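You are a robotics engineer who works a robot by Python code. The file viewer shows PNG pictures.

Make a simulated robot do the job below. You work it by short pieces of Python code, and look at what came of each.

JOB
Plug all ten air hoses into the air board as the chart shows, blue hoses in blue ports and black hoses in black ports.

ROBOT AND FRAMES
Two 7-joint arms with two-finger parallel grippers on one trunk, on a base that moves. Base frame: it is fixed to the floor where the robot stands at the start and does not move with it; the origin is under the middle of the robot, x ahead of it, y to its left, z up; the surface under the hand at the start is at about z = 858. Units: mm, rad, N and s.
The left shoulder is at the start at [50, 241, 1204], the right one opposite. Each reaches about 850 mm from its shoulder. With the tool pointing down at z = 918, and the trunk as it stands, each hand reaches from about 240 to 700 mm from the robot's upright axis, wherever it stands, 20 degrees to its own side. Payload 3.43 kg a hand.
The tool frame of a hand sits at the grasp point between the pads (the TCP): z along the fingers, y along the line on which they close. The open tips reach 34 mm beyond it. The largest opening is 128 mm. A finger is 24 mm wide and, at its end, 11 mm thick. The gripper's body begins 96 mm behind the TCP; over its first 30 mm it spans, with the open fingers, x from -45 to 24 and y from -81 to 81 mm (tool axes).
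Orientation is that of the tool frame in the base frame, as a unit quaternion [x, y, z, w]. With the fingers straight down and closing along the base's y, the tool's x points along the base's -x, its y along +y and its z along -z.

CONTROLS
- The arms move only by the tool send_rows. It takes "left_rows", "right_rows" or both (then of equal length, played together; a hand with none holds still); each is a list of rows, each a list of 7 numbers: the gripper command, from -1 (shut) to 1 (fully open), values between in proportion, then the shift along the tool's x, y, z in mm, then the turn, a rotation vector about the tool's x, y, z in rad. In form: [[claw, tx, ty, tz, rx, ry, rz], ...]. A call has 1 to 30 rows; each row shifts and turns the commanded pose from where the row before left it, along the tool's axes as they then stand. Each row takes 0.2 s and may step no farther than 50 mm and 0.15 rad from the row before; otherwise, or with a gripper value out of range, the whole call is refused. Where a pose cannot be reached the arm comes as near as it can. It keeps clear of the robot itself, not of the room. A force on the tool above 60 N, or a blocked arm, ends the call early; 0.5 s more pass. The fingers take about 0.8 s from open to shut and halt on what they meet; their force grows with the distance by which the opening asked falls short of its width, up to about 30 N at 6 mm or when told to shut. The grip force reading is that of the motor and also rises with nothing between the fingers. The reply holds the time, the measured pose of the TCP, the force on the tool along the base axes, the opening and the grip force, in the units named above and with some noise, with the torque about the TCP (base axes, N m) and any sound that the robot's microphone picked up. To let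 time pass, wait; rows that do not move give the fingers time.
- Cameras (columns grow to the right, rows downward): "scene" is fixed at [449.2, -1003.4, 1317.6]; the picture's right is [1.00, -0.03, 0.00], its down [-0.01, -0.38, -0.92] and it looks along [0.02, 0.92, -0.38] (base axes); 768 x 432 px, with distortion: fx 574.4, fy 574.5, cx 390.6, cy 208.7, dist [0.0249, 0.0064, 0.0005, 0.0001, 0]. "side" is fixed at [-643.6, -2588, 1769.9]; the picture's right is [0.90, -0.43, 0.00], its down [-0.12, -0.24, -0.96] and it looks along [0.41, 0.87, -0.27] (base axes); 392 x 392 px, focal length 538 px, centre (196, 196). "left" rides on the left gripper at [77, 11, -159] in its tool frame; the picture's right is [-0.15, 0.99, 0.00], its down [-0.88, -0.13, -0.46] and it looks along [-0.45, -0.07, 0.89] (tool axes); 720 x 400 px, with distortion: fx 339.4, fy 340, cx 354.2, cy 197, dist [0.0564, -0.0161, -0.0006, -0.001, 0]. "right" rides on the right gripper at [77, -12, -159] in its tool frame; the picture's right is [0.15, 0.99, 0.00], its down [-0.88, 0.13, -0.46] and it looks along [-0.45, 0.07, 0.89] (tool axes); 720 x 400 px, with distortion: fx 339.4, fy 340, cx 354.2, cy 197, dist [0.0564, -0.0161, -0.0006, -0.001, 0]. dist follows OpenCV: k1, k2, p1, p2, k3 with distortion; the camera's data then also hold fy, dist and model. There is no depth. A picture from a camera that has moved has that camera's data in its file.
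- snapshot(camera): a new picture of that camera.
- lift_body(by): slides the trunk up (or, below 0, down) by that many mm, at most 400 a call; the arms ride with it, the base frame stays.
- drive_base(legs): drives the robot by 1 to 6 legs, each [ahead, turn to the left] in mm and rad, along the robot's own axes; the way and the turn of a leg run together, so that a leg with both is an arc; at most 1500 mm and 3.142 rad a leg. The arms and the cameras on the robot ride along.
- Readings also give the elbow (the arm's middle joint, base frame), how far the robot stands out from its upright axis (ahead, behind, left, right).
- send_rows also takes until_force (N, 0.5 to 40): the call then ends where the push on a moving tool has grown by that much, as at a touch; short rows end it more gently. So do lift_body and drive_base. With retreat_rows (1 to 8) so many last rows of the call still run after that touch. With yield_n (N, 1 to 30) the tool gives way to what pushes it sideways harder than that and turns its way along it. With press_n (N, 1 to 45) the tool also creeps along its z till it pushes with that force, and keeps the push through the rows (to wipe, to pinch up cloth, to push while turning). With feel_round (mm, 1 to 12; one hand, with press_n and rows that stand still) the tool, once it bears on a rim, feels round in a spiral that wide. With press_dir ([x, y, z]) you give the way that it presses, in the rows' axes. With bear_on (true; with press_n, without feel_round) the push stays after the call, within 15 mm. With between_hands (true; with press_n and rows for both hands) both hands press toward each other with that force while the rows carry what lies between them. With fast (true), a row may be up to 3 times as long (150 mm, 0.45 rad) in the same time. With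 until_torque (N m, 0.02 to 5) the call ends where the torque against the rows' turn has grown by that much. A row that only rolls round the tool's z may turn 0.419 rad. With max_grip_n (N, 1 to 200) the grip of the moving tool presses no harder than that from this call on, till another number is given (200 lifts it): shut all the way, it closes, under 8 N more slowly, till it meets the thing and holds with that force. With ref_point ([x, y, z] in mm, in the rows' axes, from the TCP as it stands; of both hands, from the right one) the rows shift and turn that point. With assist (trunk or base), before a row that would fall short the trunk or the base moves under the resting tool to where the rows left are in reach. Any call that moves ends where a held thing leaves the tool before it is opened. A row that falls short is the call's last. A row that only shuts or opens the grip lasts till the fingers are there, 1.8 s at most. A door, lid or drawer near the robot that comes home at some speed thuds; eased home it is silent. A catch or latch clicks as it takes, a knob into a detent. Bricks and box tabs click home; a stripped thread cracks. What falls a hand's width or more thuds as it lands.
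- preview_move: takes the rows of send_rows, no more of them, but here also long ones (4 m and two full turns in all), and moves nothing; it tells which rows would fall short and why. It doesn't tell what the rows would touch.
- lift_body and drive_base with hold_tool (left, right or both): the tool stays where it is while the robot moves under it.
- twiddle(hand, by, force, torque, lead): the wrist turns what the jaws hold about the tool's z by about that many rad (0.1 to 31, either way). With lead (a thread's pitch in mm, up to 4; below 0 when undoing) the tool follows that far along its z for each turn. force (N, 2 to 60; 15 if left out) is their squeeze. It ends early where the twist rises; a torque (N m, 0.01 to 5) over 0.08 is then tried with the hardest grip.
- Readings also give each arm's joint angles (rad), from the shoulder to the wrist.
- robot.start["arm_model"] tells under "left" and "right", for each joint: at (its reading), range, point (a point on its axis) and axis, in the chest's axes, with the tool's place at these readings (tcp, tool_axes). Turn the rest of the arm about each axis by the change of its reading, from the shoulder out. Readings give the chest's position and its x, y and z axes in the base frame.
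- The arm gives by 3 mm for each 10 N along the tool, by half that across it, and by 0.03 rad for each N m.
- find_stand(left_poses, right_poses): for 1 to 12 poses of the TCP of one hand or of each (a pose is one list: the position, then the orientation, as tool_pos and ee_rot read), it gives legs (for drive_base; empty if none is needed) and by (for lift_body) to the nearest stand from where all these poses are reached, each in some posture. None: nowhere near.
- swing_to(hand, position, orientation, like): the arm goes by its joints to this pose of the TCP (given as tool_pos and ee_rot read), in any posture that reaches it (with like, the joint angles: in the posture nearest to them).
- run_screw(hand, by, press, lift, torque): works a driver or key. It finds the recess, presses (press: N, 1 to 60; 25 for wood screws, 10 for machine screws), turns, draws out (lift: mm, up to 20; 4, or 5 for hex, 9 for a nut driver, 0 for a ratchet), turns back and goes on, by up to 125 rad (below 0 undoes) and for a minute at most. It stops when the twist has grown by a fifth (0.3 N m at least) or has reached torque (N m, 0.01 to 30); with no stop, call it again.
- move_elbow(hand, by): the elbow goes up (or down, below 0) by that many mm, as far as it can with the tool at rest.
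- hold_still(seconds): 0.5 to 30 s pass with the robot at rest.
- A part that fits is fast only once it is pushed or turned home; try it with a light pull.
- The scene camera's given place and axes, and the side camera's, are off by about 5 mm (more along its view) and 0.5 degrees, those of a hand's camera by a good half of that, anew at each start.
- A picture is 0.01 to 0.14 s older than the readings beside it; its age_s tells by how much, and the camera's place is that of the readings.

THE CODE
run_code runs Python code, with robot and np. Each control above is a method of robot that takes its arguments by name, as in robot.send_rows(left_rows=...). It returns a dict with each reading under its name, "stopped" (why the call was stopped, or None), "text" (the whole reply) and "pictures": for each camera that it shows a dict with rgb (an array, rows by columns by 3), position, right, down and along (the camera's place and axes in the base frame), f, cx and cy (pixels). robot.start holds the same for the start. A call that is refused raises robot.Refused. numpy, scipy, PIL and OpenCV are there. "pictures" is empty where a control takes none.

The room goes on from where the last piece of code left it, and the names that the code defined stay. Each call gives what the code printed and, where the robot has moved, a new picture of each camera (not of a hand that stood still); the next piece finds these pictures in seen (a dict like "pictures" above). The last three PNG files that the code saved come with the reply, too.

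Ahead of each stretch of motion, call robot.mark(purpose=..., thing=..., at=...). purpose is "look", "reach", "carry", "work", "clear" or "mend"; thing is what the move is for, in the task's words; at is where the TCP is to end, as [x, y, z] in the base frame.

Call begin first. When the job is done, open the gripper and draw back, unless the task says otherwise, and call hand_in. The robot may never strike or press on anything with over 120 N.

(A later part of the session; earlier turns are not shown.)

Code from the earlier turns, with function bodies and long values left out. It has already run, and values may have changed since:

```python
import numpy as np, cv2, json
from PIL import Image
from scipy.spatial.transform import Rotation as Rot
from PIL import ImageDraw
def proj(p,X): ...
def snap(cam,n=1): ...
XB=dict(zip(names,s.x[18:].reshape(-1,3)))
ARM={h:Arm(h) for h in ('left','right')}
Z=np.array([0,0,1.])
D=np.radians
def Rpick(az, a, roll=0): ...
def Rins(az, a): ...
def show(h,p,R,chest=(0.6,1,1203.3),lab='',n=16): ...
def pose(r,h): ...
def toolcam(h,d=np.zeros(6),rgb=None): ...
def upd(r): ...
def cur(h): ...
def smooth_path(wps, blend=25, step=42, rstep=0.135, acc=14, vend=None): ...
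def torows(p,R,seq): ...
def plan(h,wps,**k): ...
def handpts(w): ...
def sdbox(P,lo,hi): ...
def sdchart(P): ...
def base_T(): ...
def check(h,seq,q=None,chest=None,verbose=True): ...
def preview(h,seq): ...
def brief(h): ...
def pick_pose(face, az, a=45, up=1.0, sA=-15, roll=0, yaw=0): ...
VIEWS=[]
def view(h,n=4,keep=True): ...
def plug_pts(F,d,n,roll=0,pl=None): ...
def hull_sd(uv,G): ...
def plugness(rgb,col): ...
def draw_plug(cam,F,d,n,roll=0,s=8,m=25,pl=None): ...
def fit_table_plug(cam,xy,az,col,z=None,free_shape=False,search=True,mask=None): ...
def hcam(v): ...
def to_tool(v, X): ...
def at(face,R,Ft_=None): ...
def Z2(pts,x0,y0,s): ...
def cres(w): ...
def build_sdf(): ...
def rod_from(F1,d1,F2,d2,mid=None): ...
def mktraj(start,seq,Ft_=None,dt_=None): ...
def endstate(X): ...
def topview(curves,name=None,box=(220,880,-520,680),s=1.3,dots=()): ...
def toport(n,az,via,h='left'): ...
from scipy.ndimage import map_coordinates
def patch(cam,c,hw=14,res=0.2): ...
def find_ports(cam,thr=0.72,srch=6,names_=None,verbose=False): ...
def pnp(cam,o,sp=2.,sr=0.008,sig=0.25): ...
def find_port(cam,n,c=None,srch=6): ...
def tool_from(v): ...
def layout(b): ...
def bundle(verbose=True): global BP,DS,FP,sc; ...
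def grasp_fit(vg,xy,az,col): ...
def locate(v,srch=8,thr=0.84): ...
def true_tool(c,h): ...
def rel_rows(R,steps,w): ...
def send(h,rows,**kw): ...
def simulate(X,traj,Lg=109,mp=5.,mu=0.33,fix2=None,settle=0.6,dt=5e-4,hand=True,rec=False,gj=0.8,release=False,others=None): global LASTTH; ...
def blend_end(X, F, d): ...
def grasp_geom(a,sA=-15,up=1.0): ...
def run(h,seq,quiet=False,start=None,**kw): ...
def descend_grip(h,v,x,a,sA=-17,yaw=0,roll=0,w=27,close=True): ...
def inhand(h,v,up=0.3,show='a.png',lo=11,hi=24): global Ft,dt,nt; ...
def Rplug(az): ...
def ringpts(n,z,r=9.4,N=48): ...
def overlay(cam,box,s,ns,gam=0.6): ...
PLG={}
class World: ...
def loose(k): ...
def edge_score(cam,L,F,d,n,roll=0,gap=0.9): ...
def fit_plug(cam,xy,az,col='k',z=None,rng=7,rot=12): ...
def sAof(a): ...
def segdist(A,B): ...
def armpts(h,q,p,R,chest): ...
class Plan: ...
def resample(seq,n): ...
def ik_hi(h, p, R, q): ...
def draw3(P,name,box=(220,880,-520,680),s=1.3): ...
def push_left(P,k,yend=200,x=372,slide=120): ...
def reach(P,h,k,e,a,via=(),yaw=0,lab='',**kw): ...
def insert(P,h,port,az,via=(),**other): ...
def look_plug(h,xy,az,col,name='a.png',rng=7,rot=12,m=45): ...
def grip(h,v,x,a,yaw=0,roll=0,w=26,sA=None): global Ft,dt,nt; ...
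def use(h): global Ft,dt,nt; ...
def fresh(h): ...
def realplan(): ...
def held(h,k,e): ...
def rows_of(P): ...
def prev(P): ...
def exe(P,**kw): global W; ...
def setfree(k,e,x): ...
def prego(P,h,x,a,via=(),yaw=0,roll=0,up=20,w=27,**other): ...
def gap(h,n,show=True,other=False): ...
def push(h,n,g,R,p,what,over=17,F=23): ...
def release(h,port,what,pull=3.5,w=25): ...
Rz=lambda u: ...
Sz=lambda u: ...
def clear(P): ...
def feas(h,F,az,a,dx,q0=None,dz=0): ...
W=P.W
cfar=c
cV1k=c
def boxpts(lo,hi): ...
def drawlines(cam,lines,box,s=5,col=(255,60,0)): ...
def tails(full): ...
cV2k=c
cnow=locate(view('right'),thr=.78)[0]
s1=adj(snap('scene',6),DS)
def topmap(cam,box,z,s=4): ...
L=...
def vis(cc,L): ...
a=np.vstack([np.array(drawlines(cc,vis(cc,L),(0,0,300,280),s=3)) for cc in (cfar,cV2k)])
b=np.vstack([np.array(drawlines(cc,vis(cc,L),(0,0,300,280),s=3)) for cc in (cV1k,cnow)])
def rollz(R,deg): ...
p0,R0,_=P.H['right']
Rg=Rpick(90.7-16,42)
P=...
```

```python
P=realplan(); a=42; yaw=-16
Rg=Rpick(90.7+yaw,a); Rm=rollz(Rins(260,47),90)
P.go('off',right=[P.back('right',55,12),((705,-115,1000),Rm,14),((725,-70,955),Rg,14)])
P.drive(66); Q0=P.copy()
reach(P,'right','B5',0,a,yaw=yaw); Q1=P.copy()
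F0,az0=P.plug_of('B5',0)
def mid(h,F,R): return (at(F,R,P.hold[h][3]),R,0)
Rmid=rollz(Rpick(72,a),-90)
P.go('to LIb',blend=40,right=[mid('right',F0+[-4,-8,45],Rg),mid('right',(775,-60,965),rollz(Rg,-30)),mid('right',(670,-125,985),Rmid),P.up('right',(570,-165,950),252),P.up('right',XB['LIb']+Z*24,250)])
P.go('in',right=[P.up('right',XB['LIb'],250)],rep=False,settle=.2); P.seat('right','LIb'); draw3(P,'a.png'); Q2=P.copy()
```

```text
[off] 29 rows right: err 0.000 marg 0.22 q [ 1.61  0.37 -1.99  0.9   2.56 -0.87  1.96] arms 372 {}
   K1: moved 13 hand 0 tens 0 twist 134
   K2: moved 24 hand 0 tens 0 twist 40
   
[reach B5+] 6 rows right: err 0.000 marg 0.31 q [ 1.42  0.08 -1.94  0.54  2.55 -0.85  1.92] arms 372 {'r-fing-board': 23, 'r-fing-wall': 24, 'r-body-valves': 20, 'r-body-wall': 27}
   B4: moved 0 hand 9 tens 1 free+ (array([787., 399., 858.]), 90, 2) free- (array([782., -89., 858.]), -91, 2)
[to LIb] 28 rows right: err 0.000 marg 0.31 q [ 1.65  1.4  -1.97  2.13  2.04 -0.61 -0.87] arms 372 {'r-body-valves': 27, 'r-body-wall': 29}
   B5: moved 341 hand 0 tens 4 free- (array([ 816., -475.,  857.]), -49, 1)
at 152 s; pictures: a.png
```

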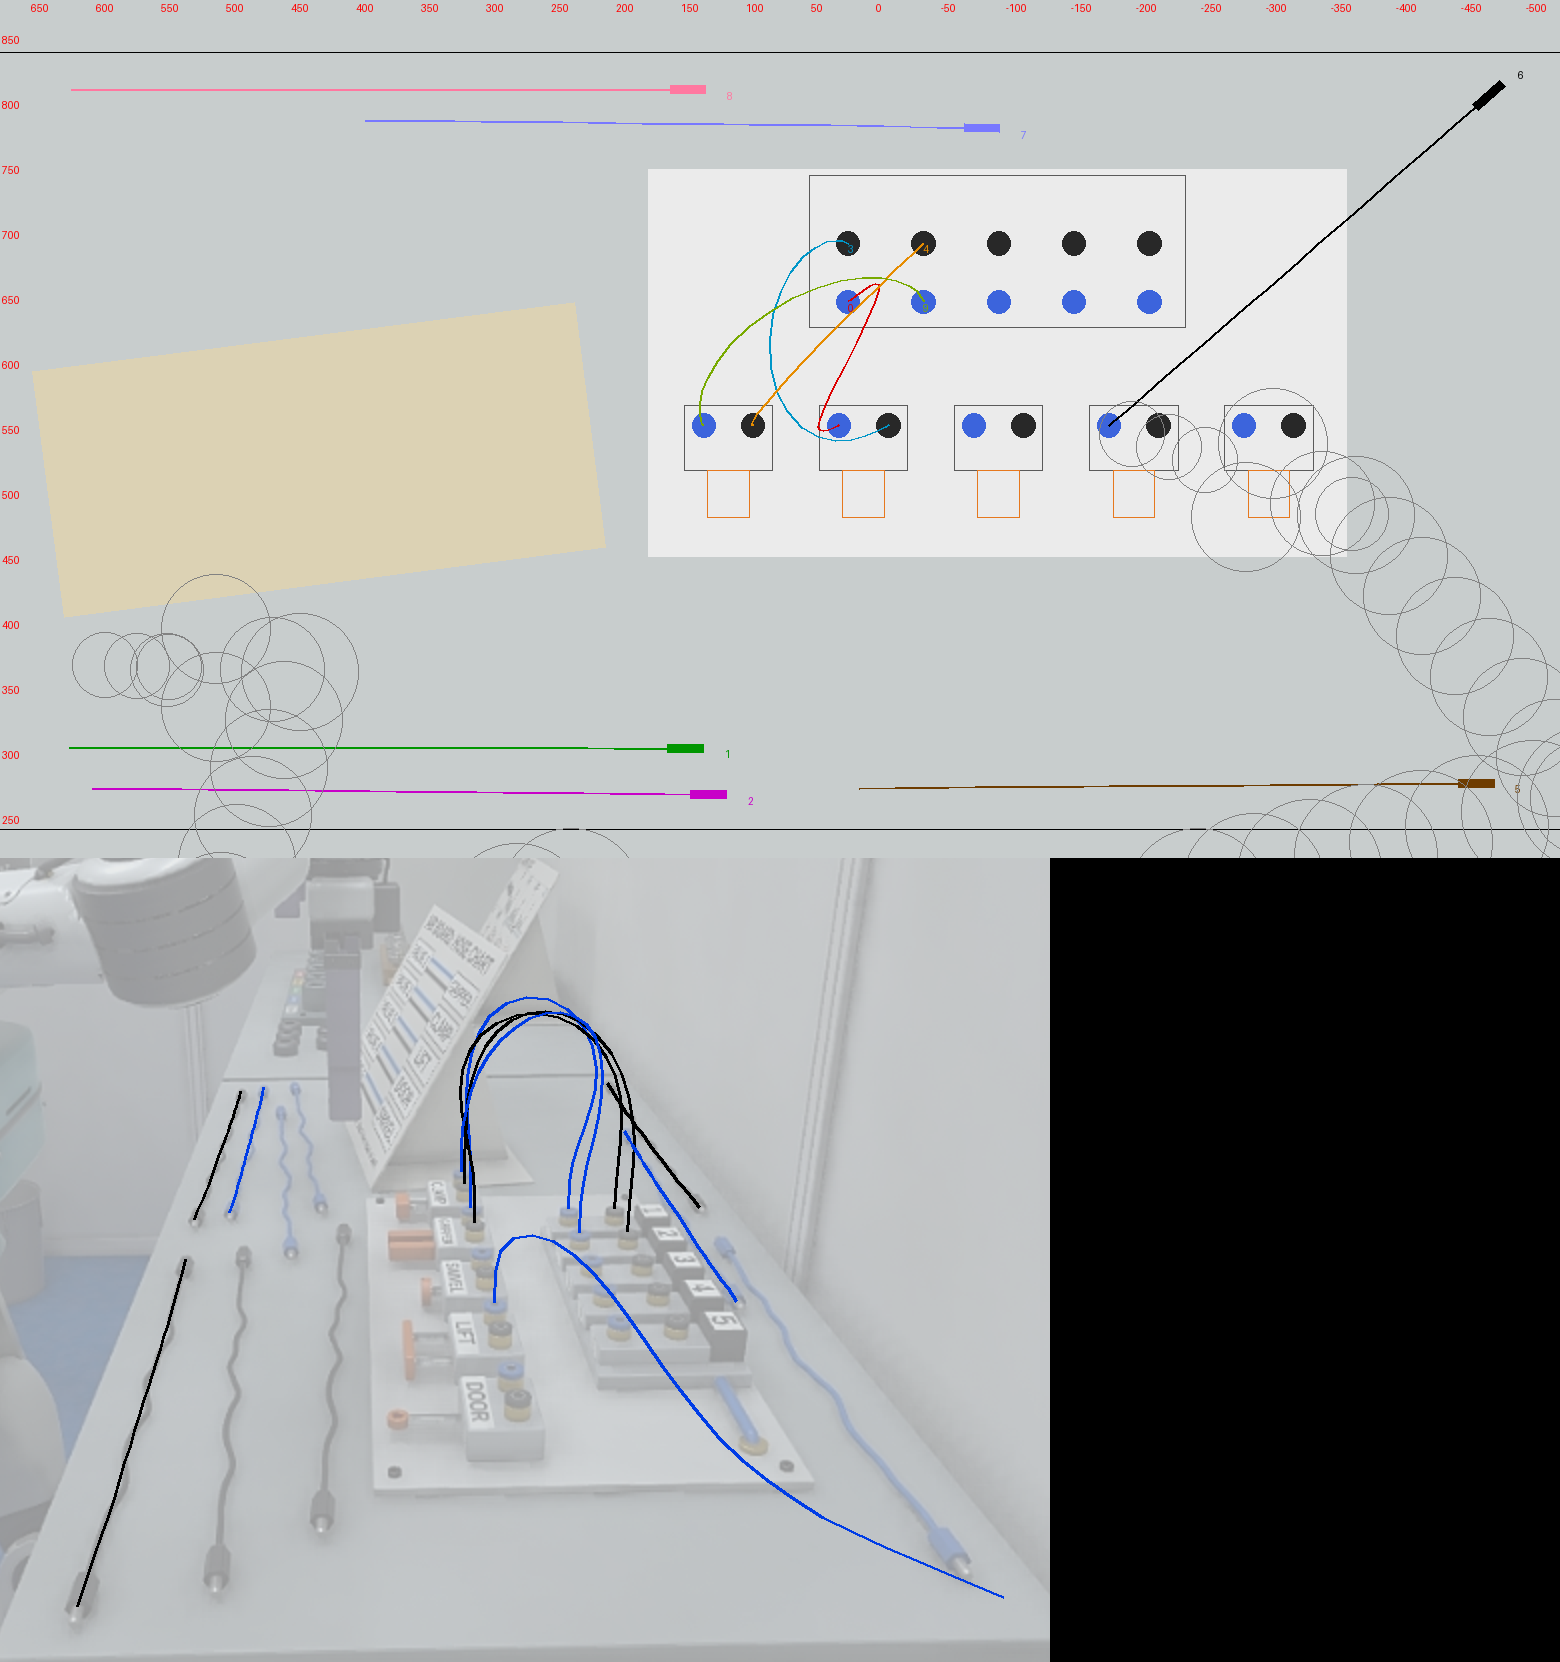

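```python
def midp(P,h,F,R): return (at(F,R,P.hold[h][3]),R,0)
def rollpath(P,Fs,R0,R1,sgn=-1):
    # waypoints with the plug face at Fs, orientation going from R0 to R1 by way of a roll about the tool z
    n=len(Fs); out=[]
    ax=np.cross(R0[:,2],R1[:,2]); ang=np.arcsin(np.linalg.norm(ax)); sw=ax/(np.linalg.norm(ax)+1e-9)*ang
    Rr=(Rot.from_rotvec(sw).as_matrix()@R0).T@R1; ph=np.arctan2(Rr[1,0],Rr[0,0])
    if sgn<0 and ph>0.5: ph-=2*np.pi
    if sgn>0 and ph<-0.5: ph+=2*np.pi
    for F,u in Fs: out.append((F,Rot.from_rotvec(sw*u).as_matrix()@rollz(R0,np.degrees(ph)*u)))
    return out
for name,Fs in (('A',[(F0+[-4,-5,45],0.03),((785,0,960),.3),((745,-45,985),.6),((690,-85,970),.85),((652,-90,940),1)]),
                ('B',[(F0+[-4,5,50],0.03),((790,20,980),.3),((770,-15,1010),.6),((720,-75,990),.88),((652,-90,940),1)])):
  for mu in (0.33,0.2):
    P=Q1.copy(); P.kw=dict(mu=mu)
    P.go('to V3b '+name,blend=40,right=[midp(P,'right',F,R) for F,R in rollpath(P,Fs,Rg,Rins(268,a))]+[P.up('right',XB['V3b']+Z*24,268)])
    P.go('in',right=[P.up('right',XB['V3b'],268)],rep=False,settle=.4); P.seat('right','V3b'); print('   final',P.plug_of('B5',1))
    if name=='A' and mu==.33: Q2=P.copy(); draw3(P,'a.png')
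```

```text
[to V3b A] 28 rows right: err 0.000 marg 0.32 q [ 1.62  0.83 -1.93  1.55  2.47 -0.82 -1.3 ] arms 372 {'r-body-valves': 27, 'r-body-wall': 28}
   B5: moved 218 hand 0 tens 4 free- (array([ 820., -439.,  859.]), -66, 4)
   final (array([ 821.43, -444.39,  858.98]), np.float64(293.21537532447036))
[to V3b A] 28 rows right: err 0.000 marg 0.32 q [ 1.62  0.83 -1.93  1.55  2.47 -0.82 -1.3 ] arms 372 {'r-body-valves': 27, 'r-body-wall': 28}
   B5: moved 218 hand 0 tens 3 free- (array([ 820., -433.,  859.]), -73, 4)
   final (array([ 824.97, -443.34,  858.95]), np.float64(287.4196597482783))
[to V3b B] 28 rows right: err 0.000 marg 0.29 q [ 1.63  0.83 -1.94  1.55  2.48 -0.81 -1.31] arms 372 {'r-body-valves': 28, 'r-body-wall': 25}
   B5: moved 218 hand 0 tens 5 free- (array([ 812., -398.,  859.]), -90, 4)
   final (array([ 811.37, -398.02,  858.92]), np.float64(268.7635660752589))
[to V3b B] 28 rows right: err 0.000 marg 0.29 q [ 1.63  0.83 -1.94  1.55  2.48 -0.81 -1.31] arms 372 {'r-body-valves': 28, 'r-body-wall': 25}
   B5: moved 218 hand 0 tens 3 free- (array([ 817., -392.,  859.]), -89, 4)
   final (array([ 828.46, -405.85,  858.93]), np.float64(273.47840385077086))
at 152 s; pictures: a.png
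```

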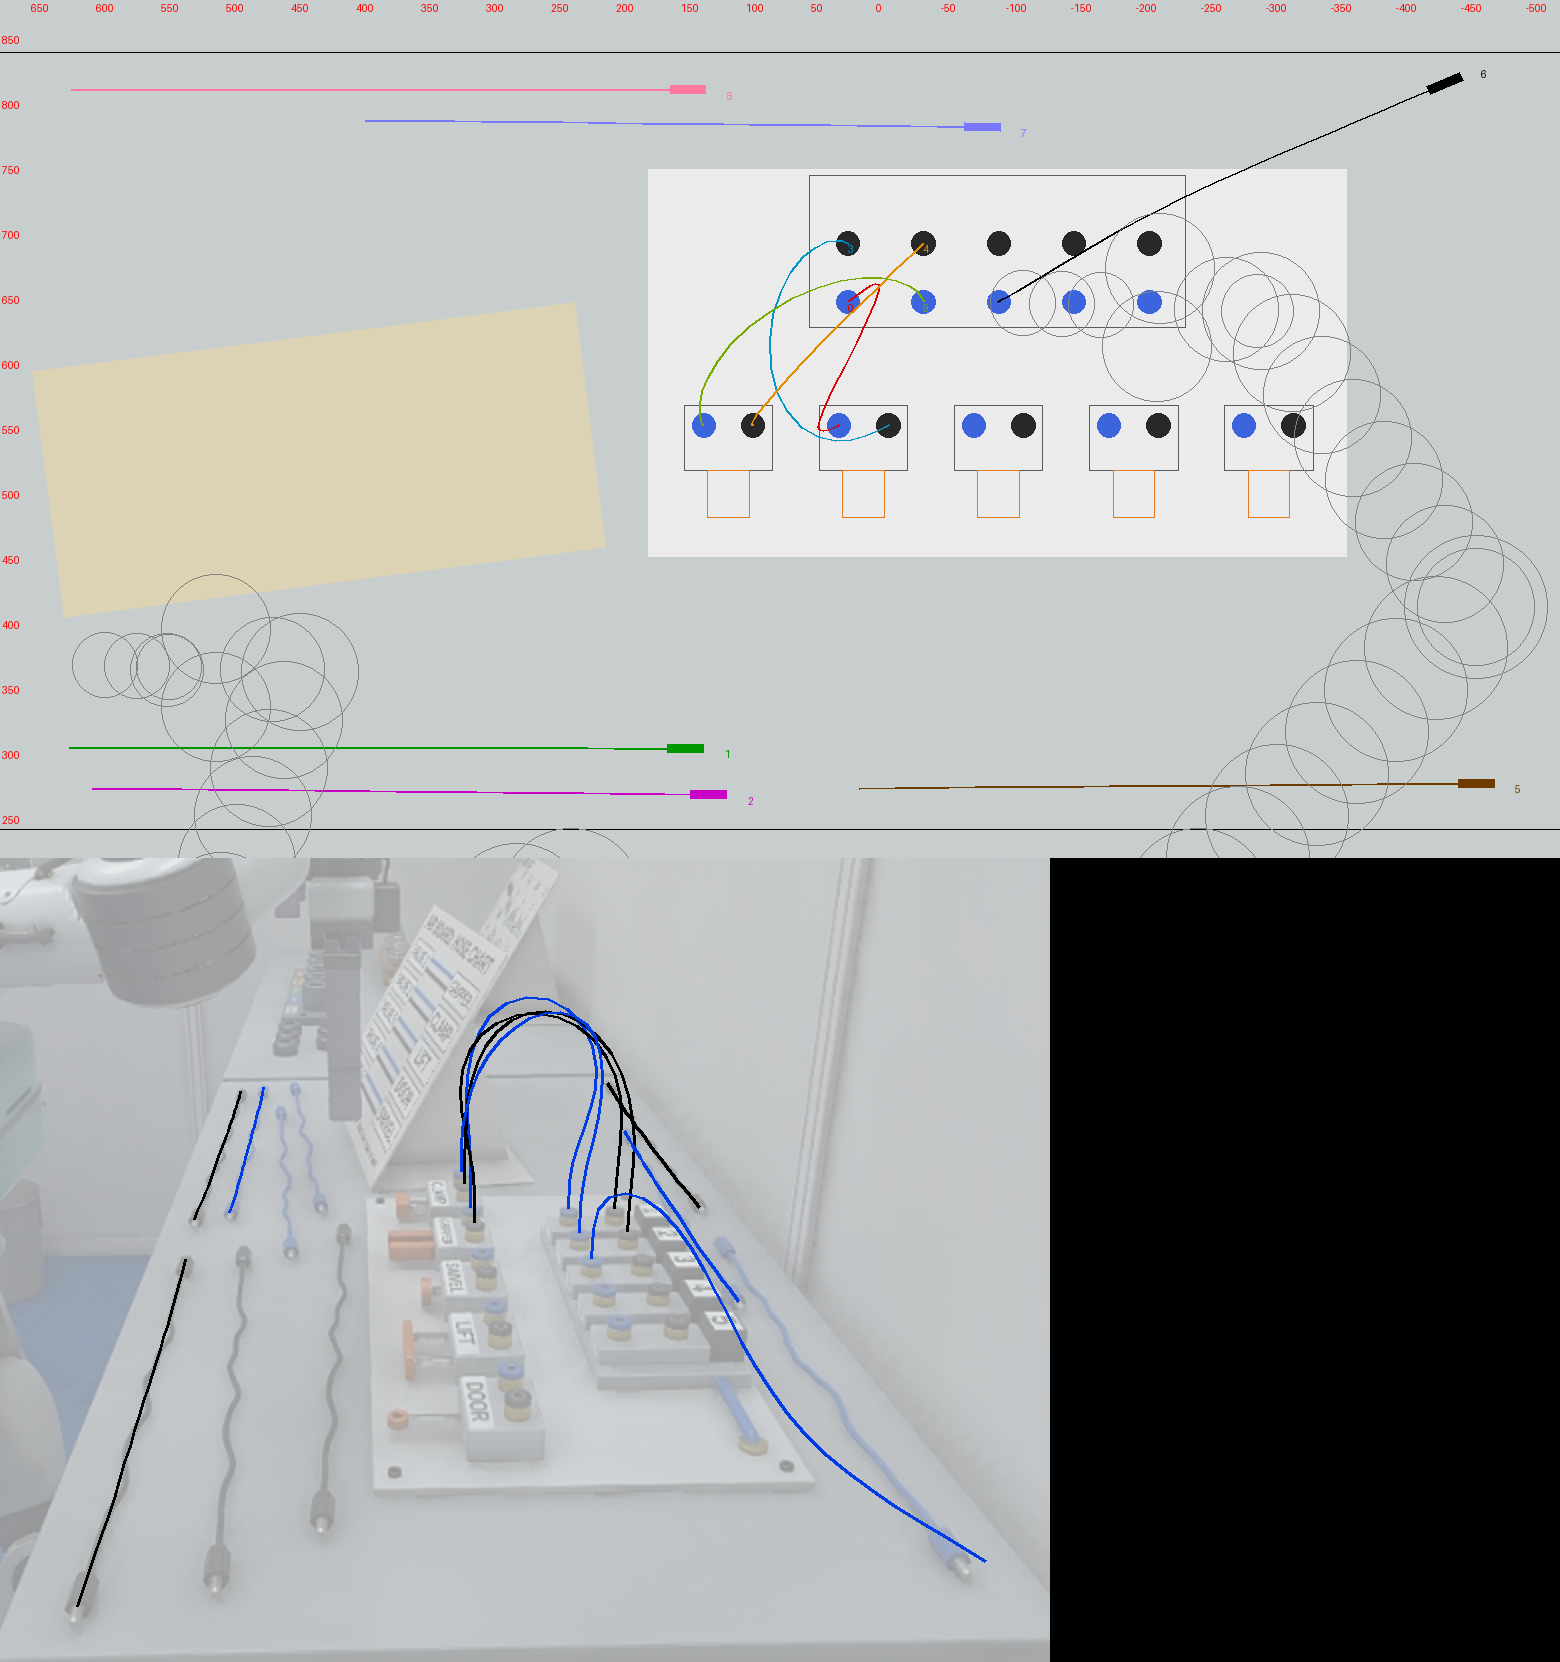

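```python
def traceW(P,Pbefore,k,e,chunk=4,**kw):
    # replay the last go in pieces, returning the free end's track
    Wt=Pbefore.W.copy(); seq=P.seqs[-1]; n=len(next(iter(seq.values()))); full={h:[Pbefore.H[h]]+list(seq.get(h,[Pbefore.H[h]]*n)) for h in ARM}; tr=[]
    for i in range(0,n,chunk):
        Wt.step({h:full[h][i:i+chunk+1] for h in ARM},settle=0.0,rep=False,names=[k],**kw); X=Wt.X[k]; tr.append(np.r_[(X[-1] if e else X[0]),X[:,0].max()].round())
    return np.array(tr),Wt
for name,Fs in (('C',[(F0+[-4,-5,45],0.0),((775,-30,965),.1),((715,-75,1010),.4),((660,-85,1010),.75),((648,-88,950),1)]),
                ('D',[(F0+[-4,-5,45],0.0),((775,-30,975),.1),((700,-80,1030),.35),((625,-85,1040),.7),((642,-88,960),1)]),
                ('E',[(F0+[-4,-5,45],0.0),((780,-50,950),.15),((720,-100,975),.5),((665,-100,965),.85),((650,-90,940),1)])):
    P=Q1.copy(); P.go('to V3b '+name,blend=40,sim=False,right=[midp(P,'right',F,R) for F,R in rollpath(P,Fs,Rg,Rins(268,a))]+[P.up('right',XB['V3b']+Z*24,268),P.up('right',XB['V3b'],268)])
    for mu in (0.33,0.22):
        tr,Wt=traceW(P,Q1,'B5',1,mu=mu); print(name,mu,[tuple(int(v) for v in t[[0,1,3]]) for t in tr])
```

```text
[to V3b C] 30 rows right: err 0.000 marg 0.31 q [ 1.57  0.82 -1.93  1.52  2.47 -0.79 -1.35] arms 372 {'r-body-valves': 28, 'r-body-wall': 29}
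Traceback (most recent call last):
  File "code91", line 13, in <module>
    tr,Wt=traceW(P,Q1,'B5',1,mu=mu); print(name,mu,[tuple(int(v) for v in t[[0,1,3]]) for t in tr])
          ~~~~~~^^^^^^^^^^^^^^^^^^^
  File "code91", line 6, in traceW
    Wt.step({h:full[h][i:i+chunk+1] for h in ARM},settle=0.0,rep=False,names=[k],**kw); X=Wt.X[k]; tr.append(np.r_[(X[-1] if e else X[0]),X[:,0].max()].round())
    ~~~~~~~^^^^^^^^^^^^^^^^^^^^^^^^^^^^^^^^^^^^^^^^^^^^^^^^^^^^^^^^^^^^^^^^^^^^^^^^^^^
  File "code38", line 64, in step
    Th+=(ge*(X[:,1:]-X[:,:-1]-E)).sum((1,2)); Th*=both
    ^^^^^^^^^^^^^^^^^^^^^^^^^^^^^^^^^^^^^^^^
numpy._core._exceptions._UFuncOutputCastingError: Cannot cast ufunc 'add' output from dtype('float64') to dtype('int64') with casting rule 'same_kind'
at 152 s; pictures: none, as the robot has not moved
```

```python
def traceW(P,Pbefore,k,e,chunk=4,**kw):
    Wt=Pbefore.W.copy(); Wt.Th={kk:float(vv) for kk,vv in Wt.Th.items()}; seq=P.seqs[-1]; n=len(next(iter(seq.values()))); full={h:[Pbefore.H[h]]+list(seq.get(h,[Pbefore.H[h]]*n)) for h in ARM}; tr=[]
    for i in range(0,n,chunk):
        Wt.step({h:full[h][i:i+chunk+1] for h in ARM},settle=0.0 if i+chunk<n else .6,rep=False,names=[k],**kw); X=Wt.X[k]; tr.append(np.r_[(X[-1] if e else X[0]),X[:,0].max()].round())
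    return np.array(tr),Wt
PATHS=dict(C=[(F0+[-4,-5,45],0.0),((775,-30,965),.1),((715,-75,1010),.4),((660,-85,1010),.75),((648,-88,950),1)],
           D=[(F0+[-4,-5,45],0.0),((775,-30,975),.1),((700,-80,1030),.35),((625,-85,1040),.7),((642,-88,960),1)],
           E=[(F0+[-4,-5,45],0.0),((780,-50,950),.15),((720,-100,975),.5),((665,-100,965),.85),((650,-90,940),1)])
for name,Fs in PATHS.items():
    P=Q1.copy(); P.go('to V3b '+name,blend=40,sim=False,right=[midp(P,'right',F,R) for F,R in rollpath(P,Fs,Rg,Rins(268,a))]+[P.up('right',XB['V3b']+Z*24,268),P.up('right',XB['V3b'],268)])
    for mu in (0.33,0.22):
        tr,Wt=traceW(P,Q1,'B5',1,mu=mu); print(name,mu,[tuple(int(v) for v in t[[0,1,3]]) for t in tr])
```

```text
[to V3b C] 30 rows right: err 0.000 marg 0.31 q [ 1.57  0.82 -1.93  1.52  2.47 -0.79 -1.35] arms 372 {'r-body-valves': 28, 'r-body-wall': 29}
C 0.33 [(814, -467, 814), (819, -486, 819), (819, -486, 819), (817, -471, 817), (816, -442, 816), (815, -429, 815), (819, -428, 819), (815, -431, 815)]
C 0.22 [(816, -467, 816), (819, -488, 819), (816, -488, 816), (816, -467, 816), (817, -437, 817), (818, -422, 818), (821, -422, 821), (825, -433, 825)]
[to V3b D] 30 rows right: err 0.000 marg 0.31 q [ 1.57  0.82 -1.93  1.52  2.47 -0.79 -1.35] arms 372 {'r-body-valves': 28, 'r-body-wall': 29}
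D 0.33 [(813, -464, 813), (817, -481, 817), (820, -480, 820), (815, -451, 815), (808, -412, 808), (808, -411, 808), (805, -411, 805), (801, -413, 804)]
D 0.22 [(815, -465, 815), (819, -482, 819), (819, -480, 819), (815, -448, 815), (810, -407, 810), (809, -405, 809), (808, -410, 808), (811, -419, 811)]
[to V3b E] 29 rows right: err 0.000 marg 0.31 q [ 1.57  0.82 -1.93  1.52  2.47 -0.79 -1.35] arms 372 {'r-body-valves': 28, 'r-body-wall': 29}
E 0.33 [(814, -472, 814), (819, -515, 819), (819, -516, 819), (816, -510, 816), (817, -484, 817), (819, -459, 819), (823, -450, 823), (823, -450, 823)]
E 0.22 [(816, -472, 816), (815, -517, 815), (812, -519, 812), (812, -506, 815), (817, -476, 817), (821, -453, 821), (827, -445, 827), (828, -446, 828)]
at 152 s; pictures: none, as the robot has not moved
```

```python
PATHS=dict(F=[(F0+[-3,2,45],0.0),((792,30,985),.08),((745,-35,1045),.3),((650,-80,1055),.68),((644,-88,965),1)],
           G=[(F0+[-3,2,45],0.0),((792,25,1000),.05),((735,-50,1070),.22),((615,-85,1065),.6),((638,-88,970),1)],
           H=[(F0+[-3,2,45],0.03),((792,30,980),.2),((755,-25,1030),.48),((670,-80,1030),.78),((648,-88,960),1)])
for name,Fs in PATHS.items():
    P=Q1.copy(); P.go('to V3b '+name,blend=40,sim=True,right=[midp(P,'right',F,R) for F,R in rollpath(P,Fs,Rg,Rins(268,a))]+[P.up('right',XB['V3b']+Z*24,268),P.up('right',XB['V3b'],268)])
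    for mu in (0.33,0.22):
        tr,Wt=traceW(P,Q1,'B5',1,mu=mu); print(name,mu,[tuple(int(v) for v in t[[0,1,3]]) for t in tr])
```

```text
[to V3b F] 30 rows right: err 0.000 marg 0.31 q [ 1.57  0.82 -1.93  1.52  2.48 -0.79 -1.35] arms 372 {'r-body-valves': 28, 'r-body-wall': 28}
   B5: moved 276 hand 0 tens 6 free- (array([ 801., -407.,  859.]), -93, 4)
F 0.33 [(808, -430, 808), (808, -427, 808), (806, -427, 808), (807, -426, 807), (807, -407, 807), (807, -407, 807), (805, -407, 805), (801, -407, 806)]
F 0.22 [(809, -429, 809), (808, -428, 808), (805, -429, 807), (807, -424, 807), (807, -400, 807), (807, -400, 807), (806, -404, 806), (809, -412, 810)]
[to V3b G] 31 rows right: err 0.000 marg 0.31 q [ 1.57  0.82 -1.93  1.52  2.47 -0.79 -1.35] arms 372 {'r-body-valves': 28, 'r-body-wall': 28}
   B5: moved 306 hand 0 tens 6 free- (array([ 800., -410.,  859.]), -93, 4)
G 0.33 [(808, -430, 808), (809, -424, 809), (811, -424, 811), (811, -423, 811), (808, -407, 808), (807, -407, 807), (807, -407, 807), (801, -411, 804)]
G 0.22 [(809, -429, 809), (810, -425, 810), (812, -427, 812), (812, -421, 812), (808, -402, 808), (808, -402, 808), (807, -402, 807), (809, -418, 809)]
[to V3b H] 29 rows right: err 0.000 marg 0.32 q [ 1.57  0.82 -1.93  1.52  2.48 -0.79 -1.35] arms 372 {'r-body-valves': 27, 'r-body-wall': 26}
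   B5: moved 251 hand 0 tens 6 free- (array([ 802., -409.,  859.]), -92, 4)
H 0.33 [(807, -434, 807), (805, -425, 816), (802, -422, 828), (803, -417, 822), (805, -411, 805), (806, -408, 806), (803, -408, 804), (803, -408, 806)]
H 0.22 [(808, -433, 808), (804, -424, 817), (801, -418, 830), (803, -412, 825), (806, -405, 807), (807, -401, 807), (807, -404, 808), (808, -407, 811)]
at 152 s; pictures: none, as the robot has not moved
```

```python
P=Q1.copy(); P.go('to V3b',blend=40,right=[midp(P,'right',F,R) for F,R in rollpath(P,PATHS['F'],Rg,Rins(268,a))]+[P.up('right',XB['V3b']+Z*24,268)])
P.go('in',right=[P.up('right',XB['V3b'],268)],rep=False,settle=.4); P.seat('right','V3b'); Q2=P.copy(); draw3(P,'a.png')
F1,az1=P.plug_of('B5',1); print(F1,az1)
reach(P,'right','B5',1,40,yaw=20,via=[P.back('right',70,25),((690,-280,1060),Rpick(285,0),26)]); Q3=P.copy()
P.go('to LIb',blend=40,right=[P.tilt('right',F1+Z*40,az1+20,5),P.tilt('right',(720,-370,980),285,45),P.up('right',(600,-260,990),268),P.up('right',(556,-180,945),260),P.up('right',XB['LIb']+Z*24,260)])
P.go('in',right=[P.up('right',XB['LIb'],260)],rep=False,settle=.4); P.seat('right','LIb'); Q4=P.copy(); draw3(P,'b.png')
```

```text
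[to V3b] 30 rows right: err 0.000 marg 0.31 q [ 1.62  0.83 -1.93  1.55  2.47 -0.82 -1.3 ] arms 372 {'r-body-valves': 28, 'r-body-wall': 28}
   B5: moved 277 hand 0 tens 6 free- (array([ 802., -406.,  859.]), -90, 4)
[ 801.11 -406.47  858.93] 267.56602821311316
[reach B5-] 17 rows right: err 0.000 marg 0.36 q [ 1.5   0.31 -2.07  0.75  1.2  -1.32 -1.25] arms 372 {}
   
[to LIb] 18 rows right: err 0.000 marg 0.37 q [ 1.65  1.33 -1.98  1.98  2.32 -0.74 -1.24] arms 372 {}
   B5: moved 377 hand 0 tens 0 twist -140
at 152 s; pictures: a.png, b.png
```

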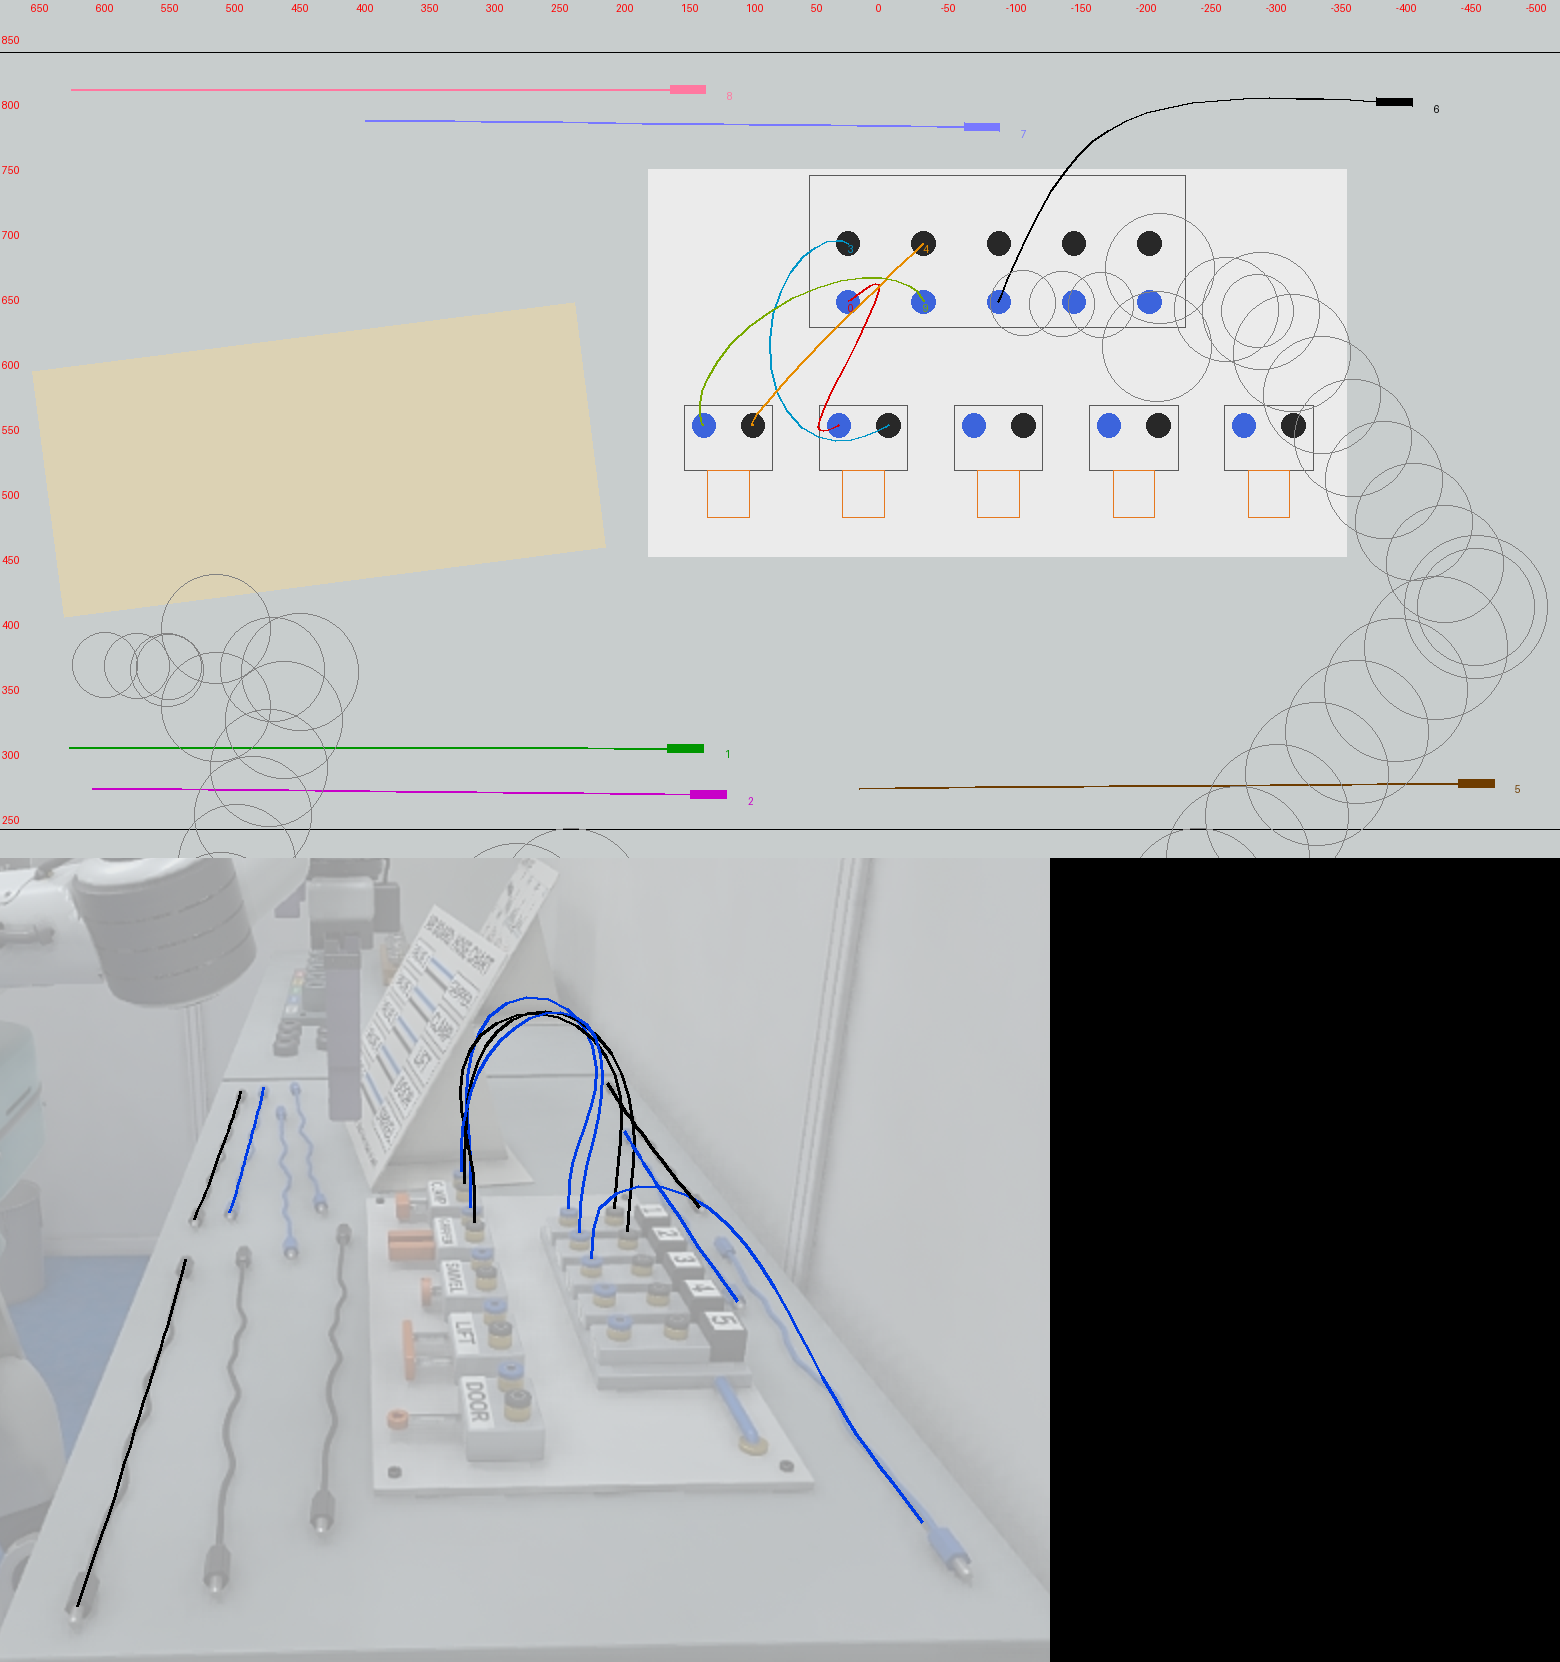

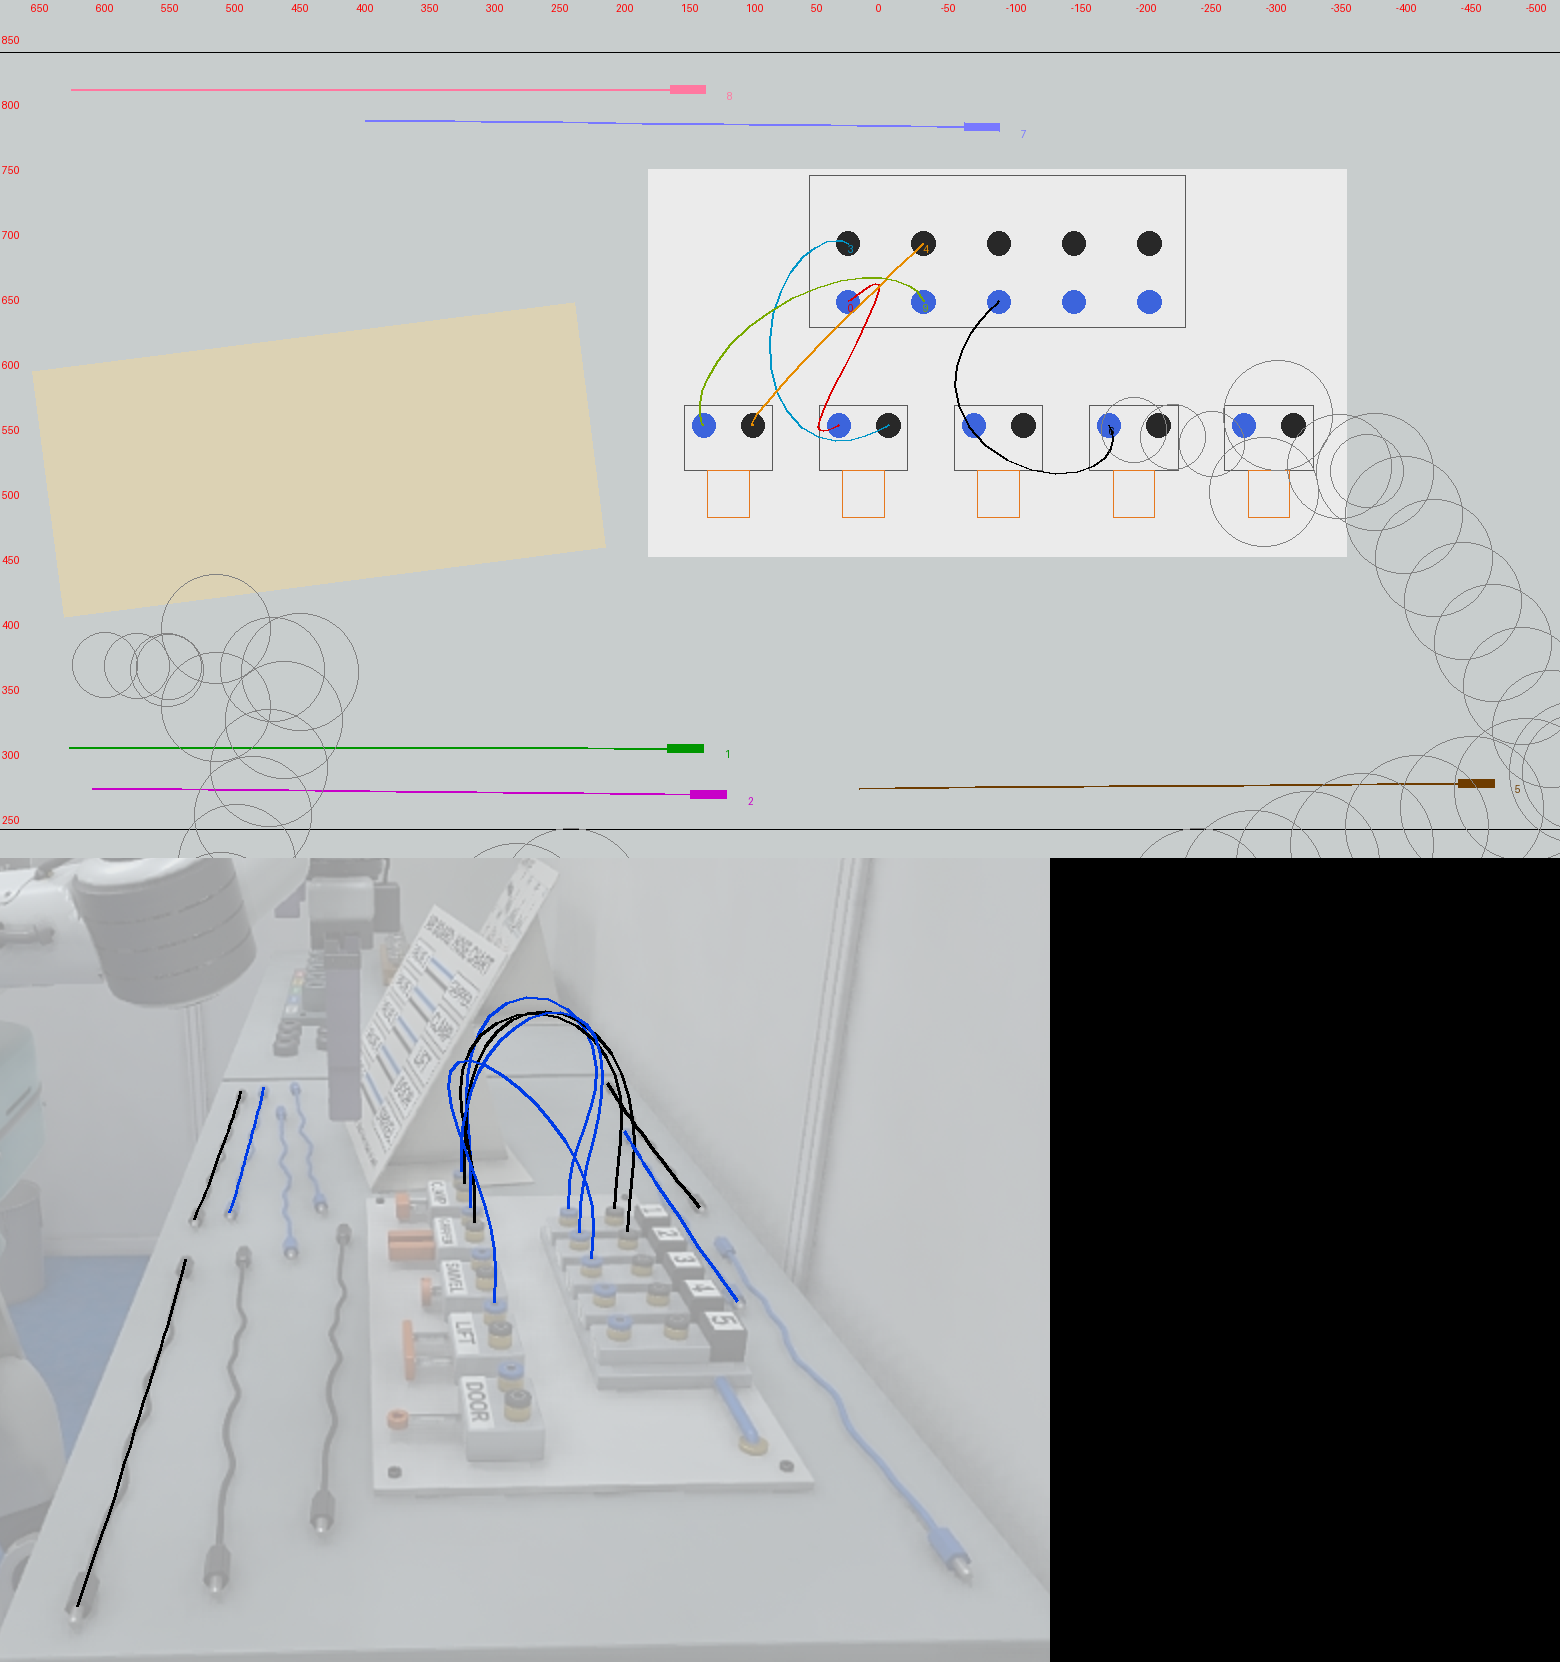

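```python
print(len(VIEWS),[(i,v['h'],round(v['t'])) for i,v in enumerate(VIEWS)][-16:])
vv=[v for v in VIEWS if v['h']=='right' and 136<v['t']<141][0]; cc=locate(vv,thr=.78)[0]
Ls=[W.X[k] for k in ('B1','B2','K1')]
a_=drawlines(cc,Ls,(120,60,360,300),s=4); a_.save('a.png')
drawlines(s1,[W.X[k] for k in ('B1','B2','K1','K2')],(400,70,560,230),s=6).save('b.png')
Image.fromarray(snap('side',6)['rgb'].astype(np.uint8)).crop((150,140,260,240)).resize((880,800),Image.BICUBIC).save('c.png')
```

```text
59 [(43, 'left', 110), (44, 'left', 112), (45, 'left', 113), (46, 'right', 118), (47, 'right', 120), (48, 'right', 123), (49, 'right', 130), (50, 'right', 132), (51, 'right', 133), (52, 'left', 137), (53, 'right', 137), (54, 'left', 140), (55, 'right', 140), (56, 'right', 147), (57, 'right', 150), (58, 'right', 152)]
at 152 s; pictures: a.png, b.png, c.png
```

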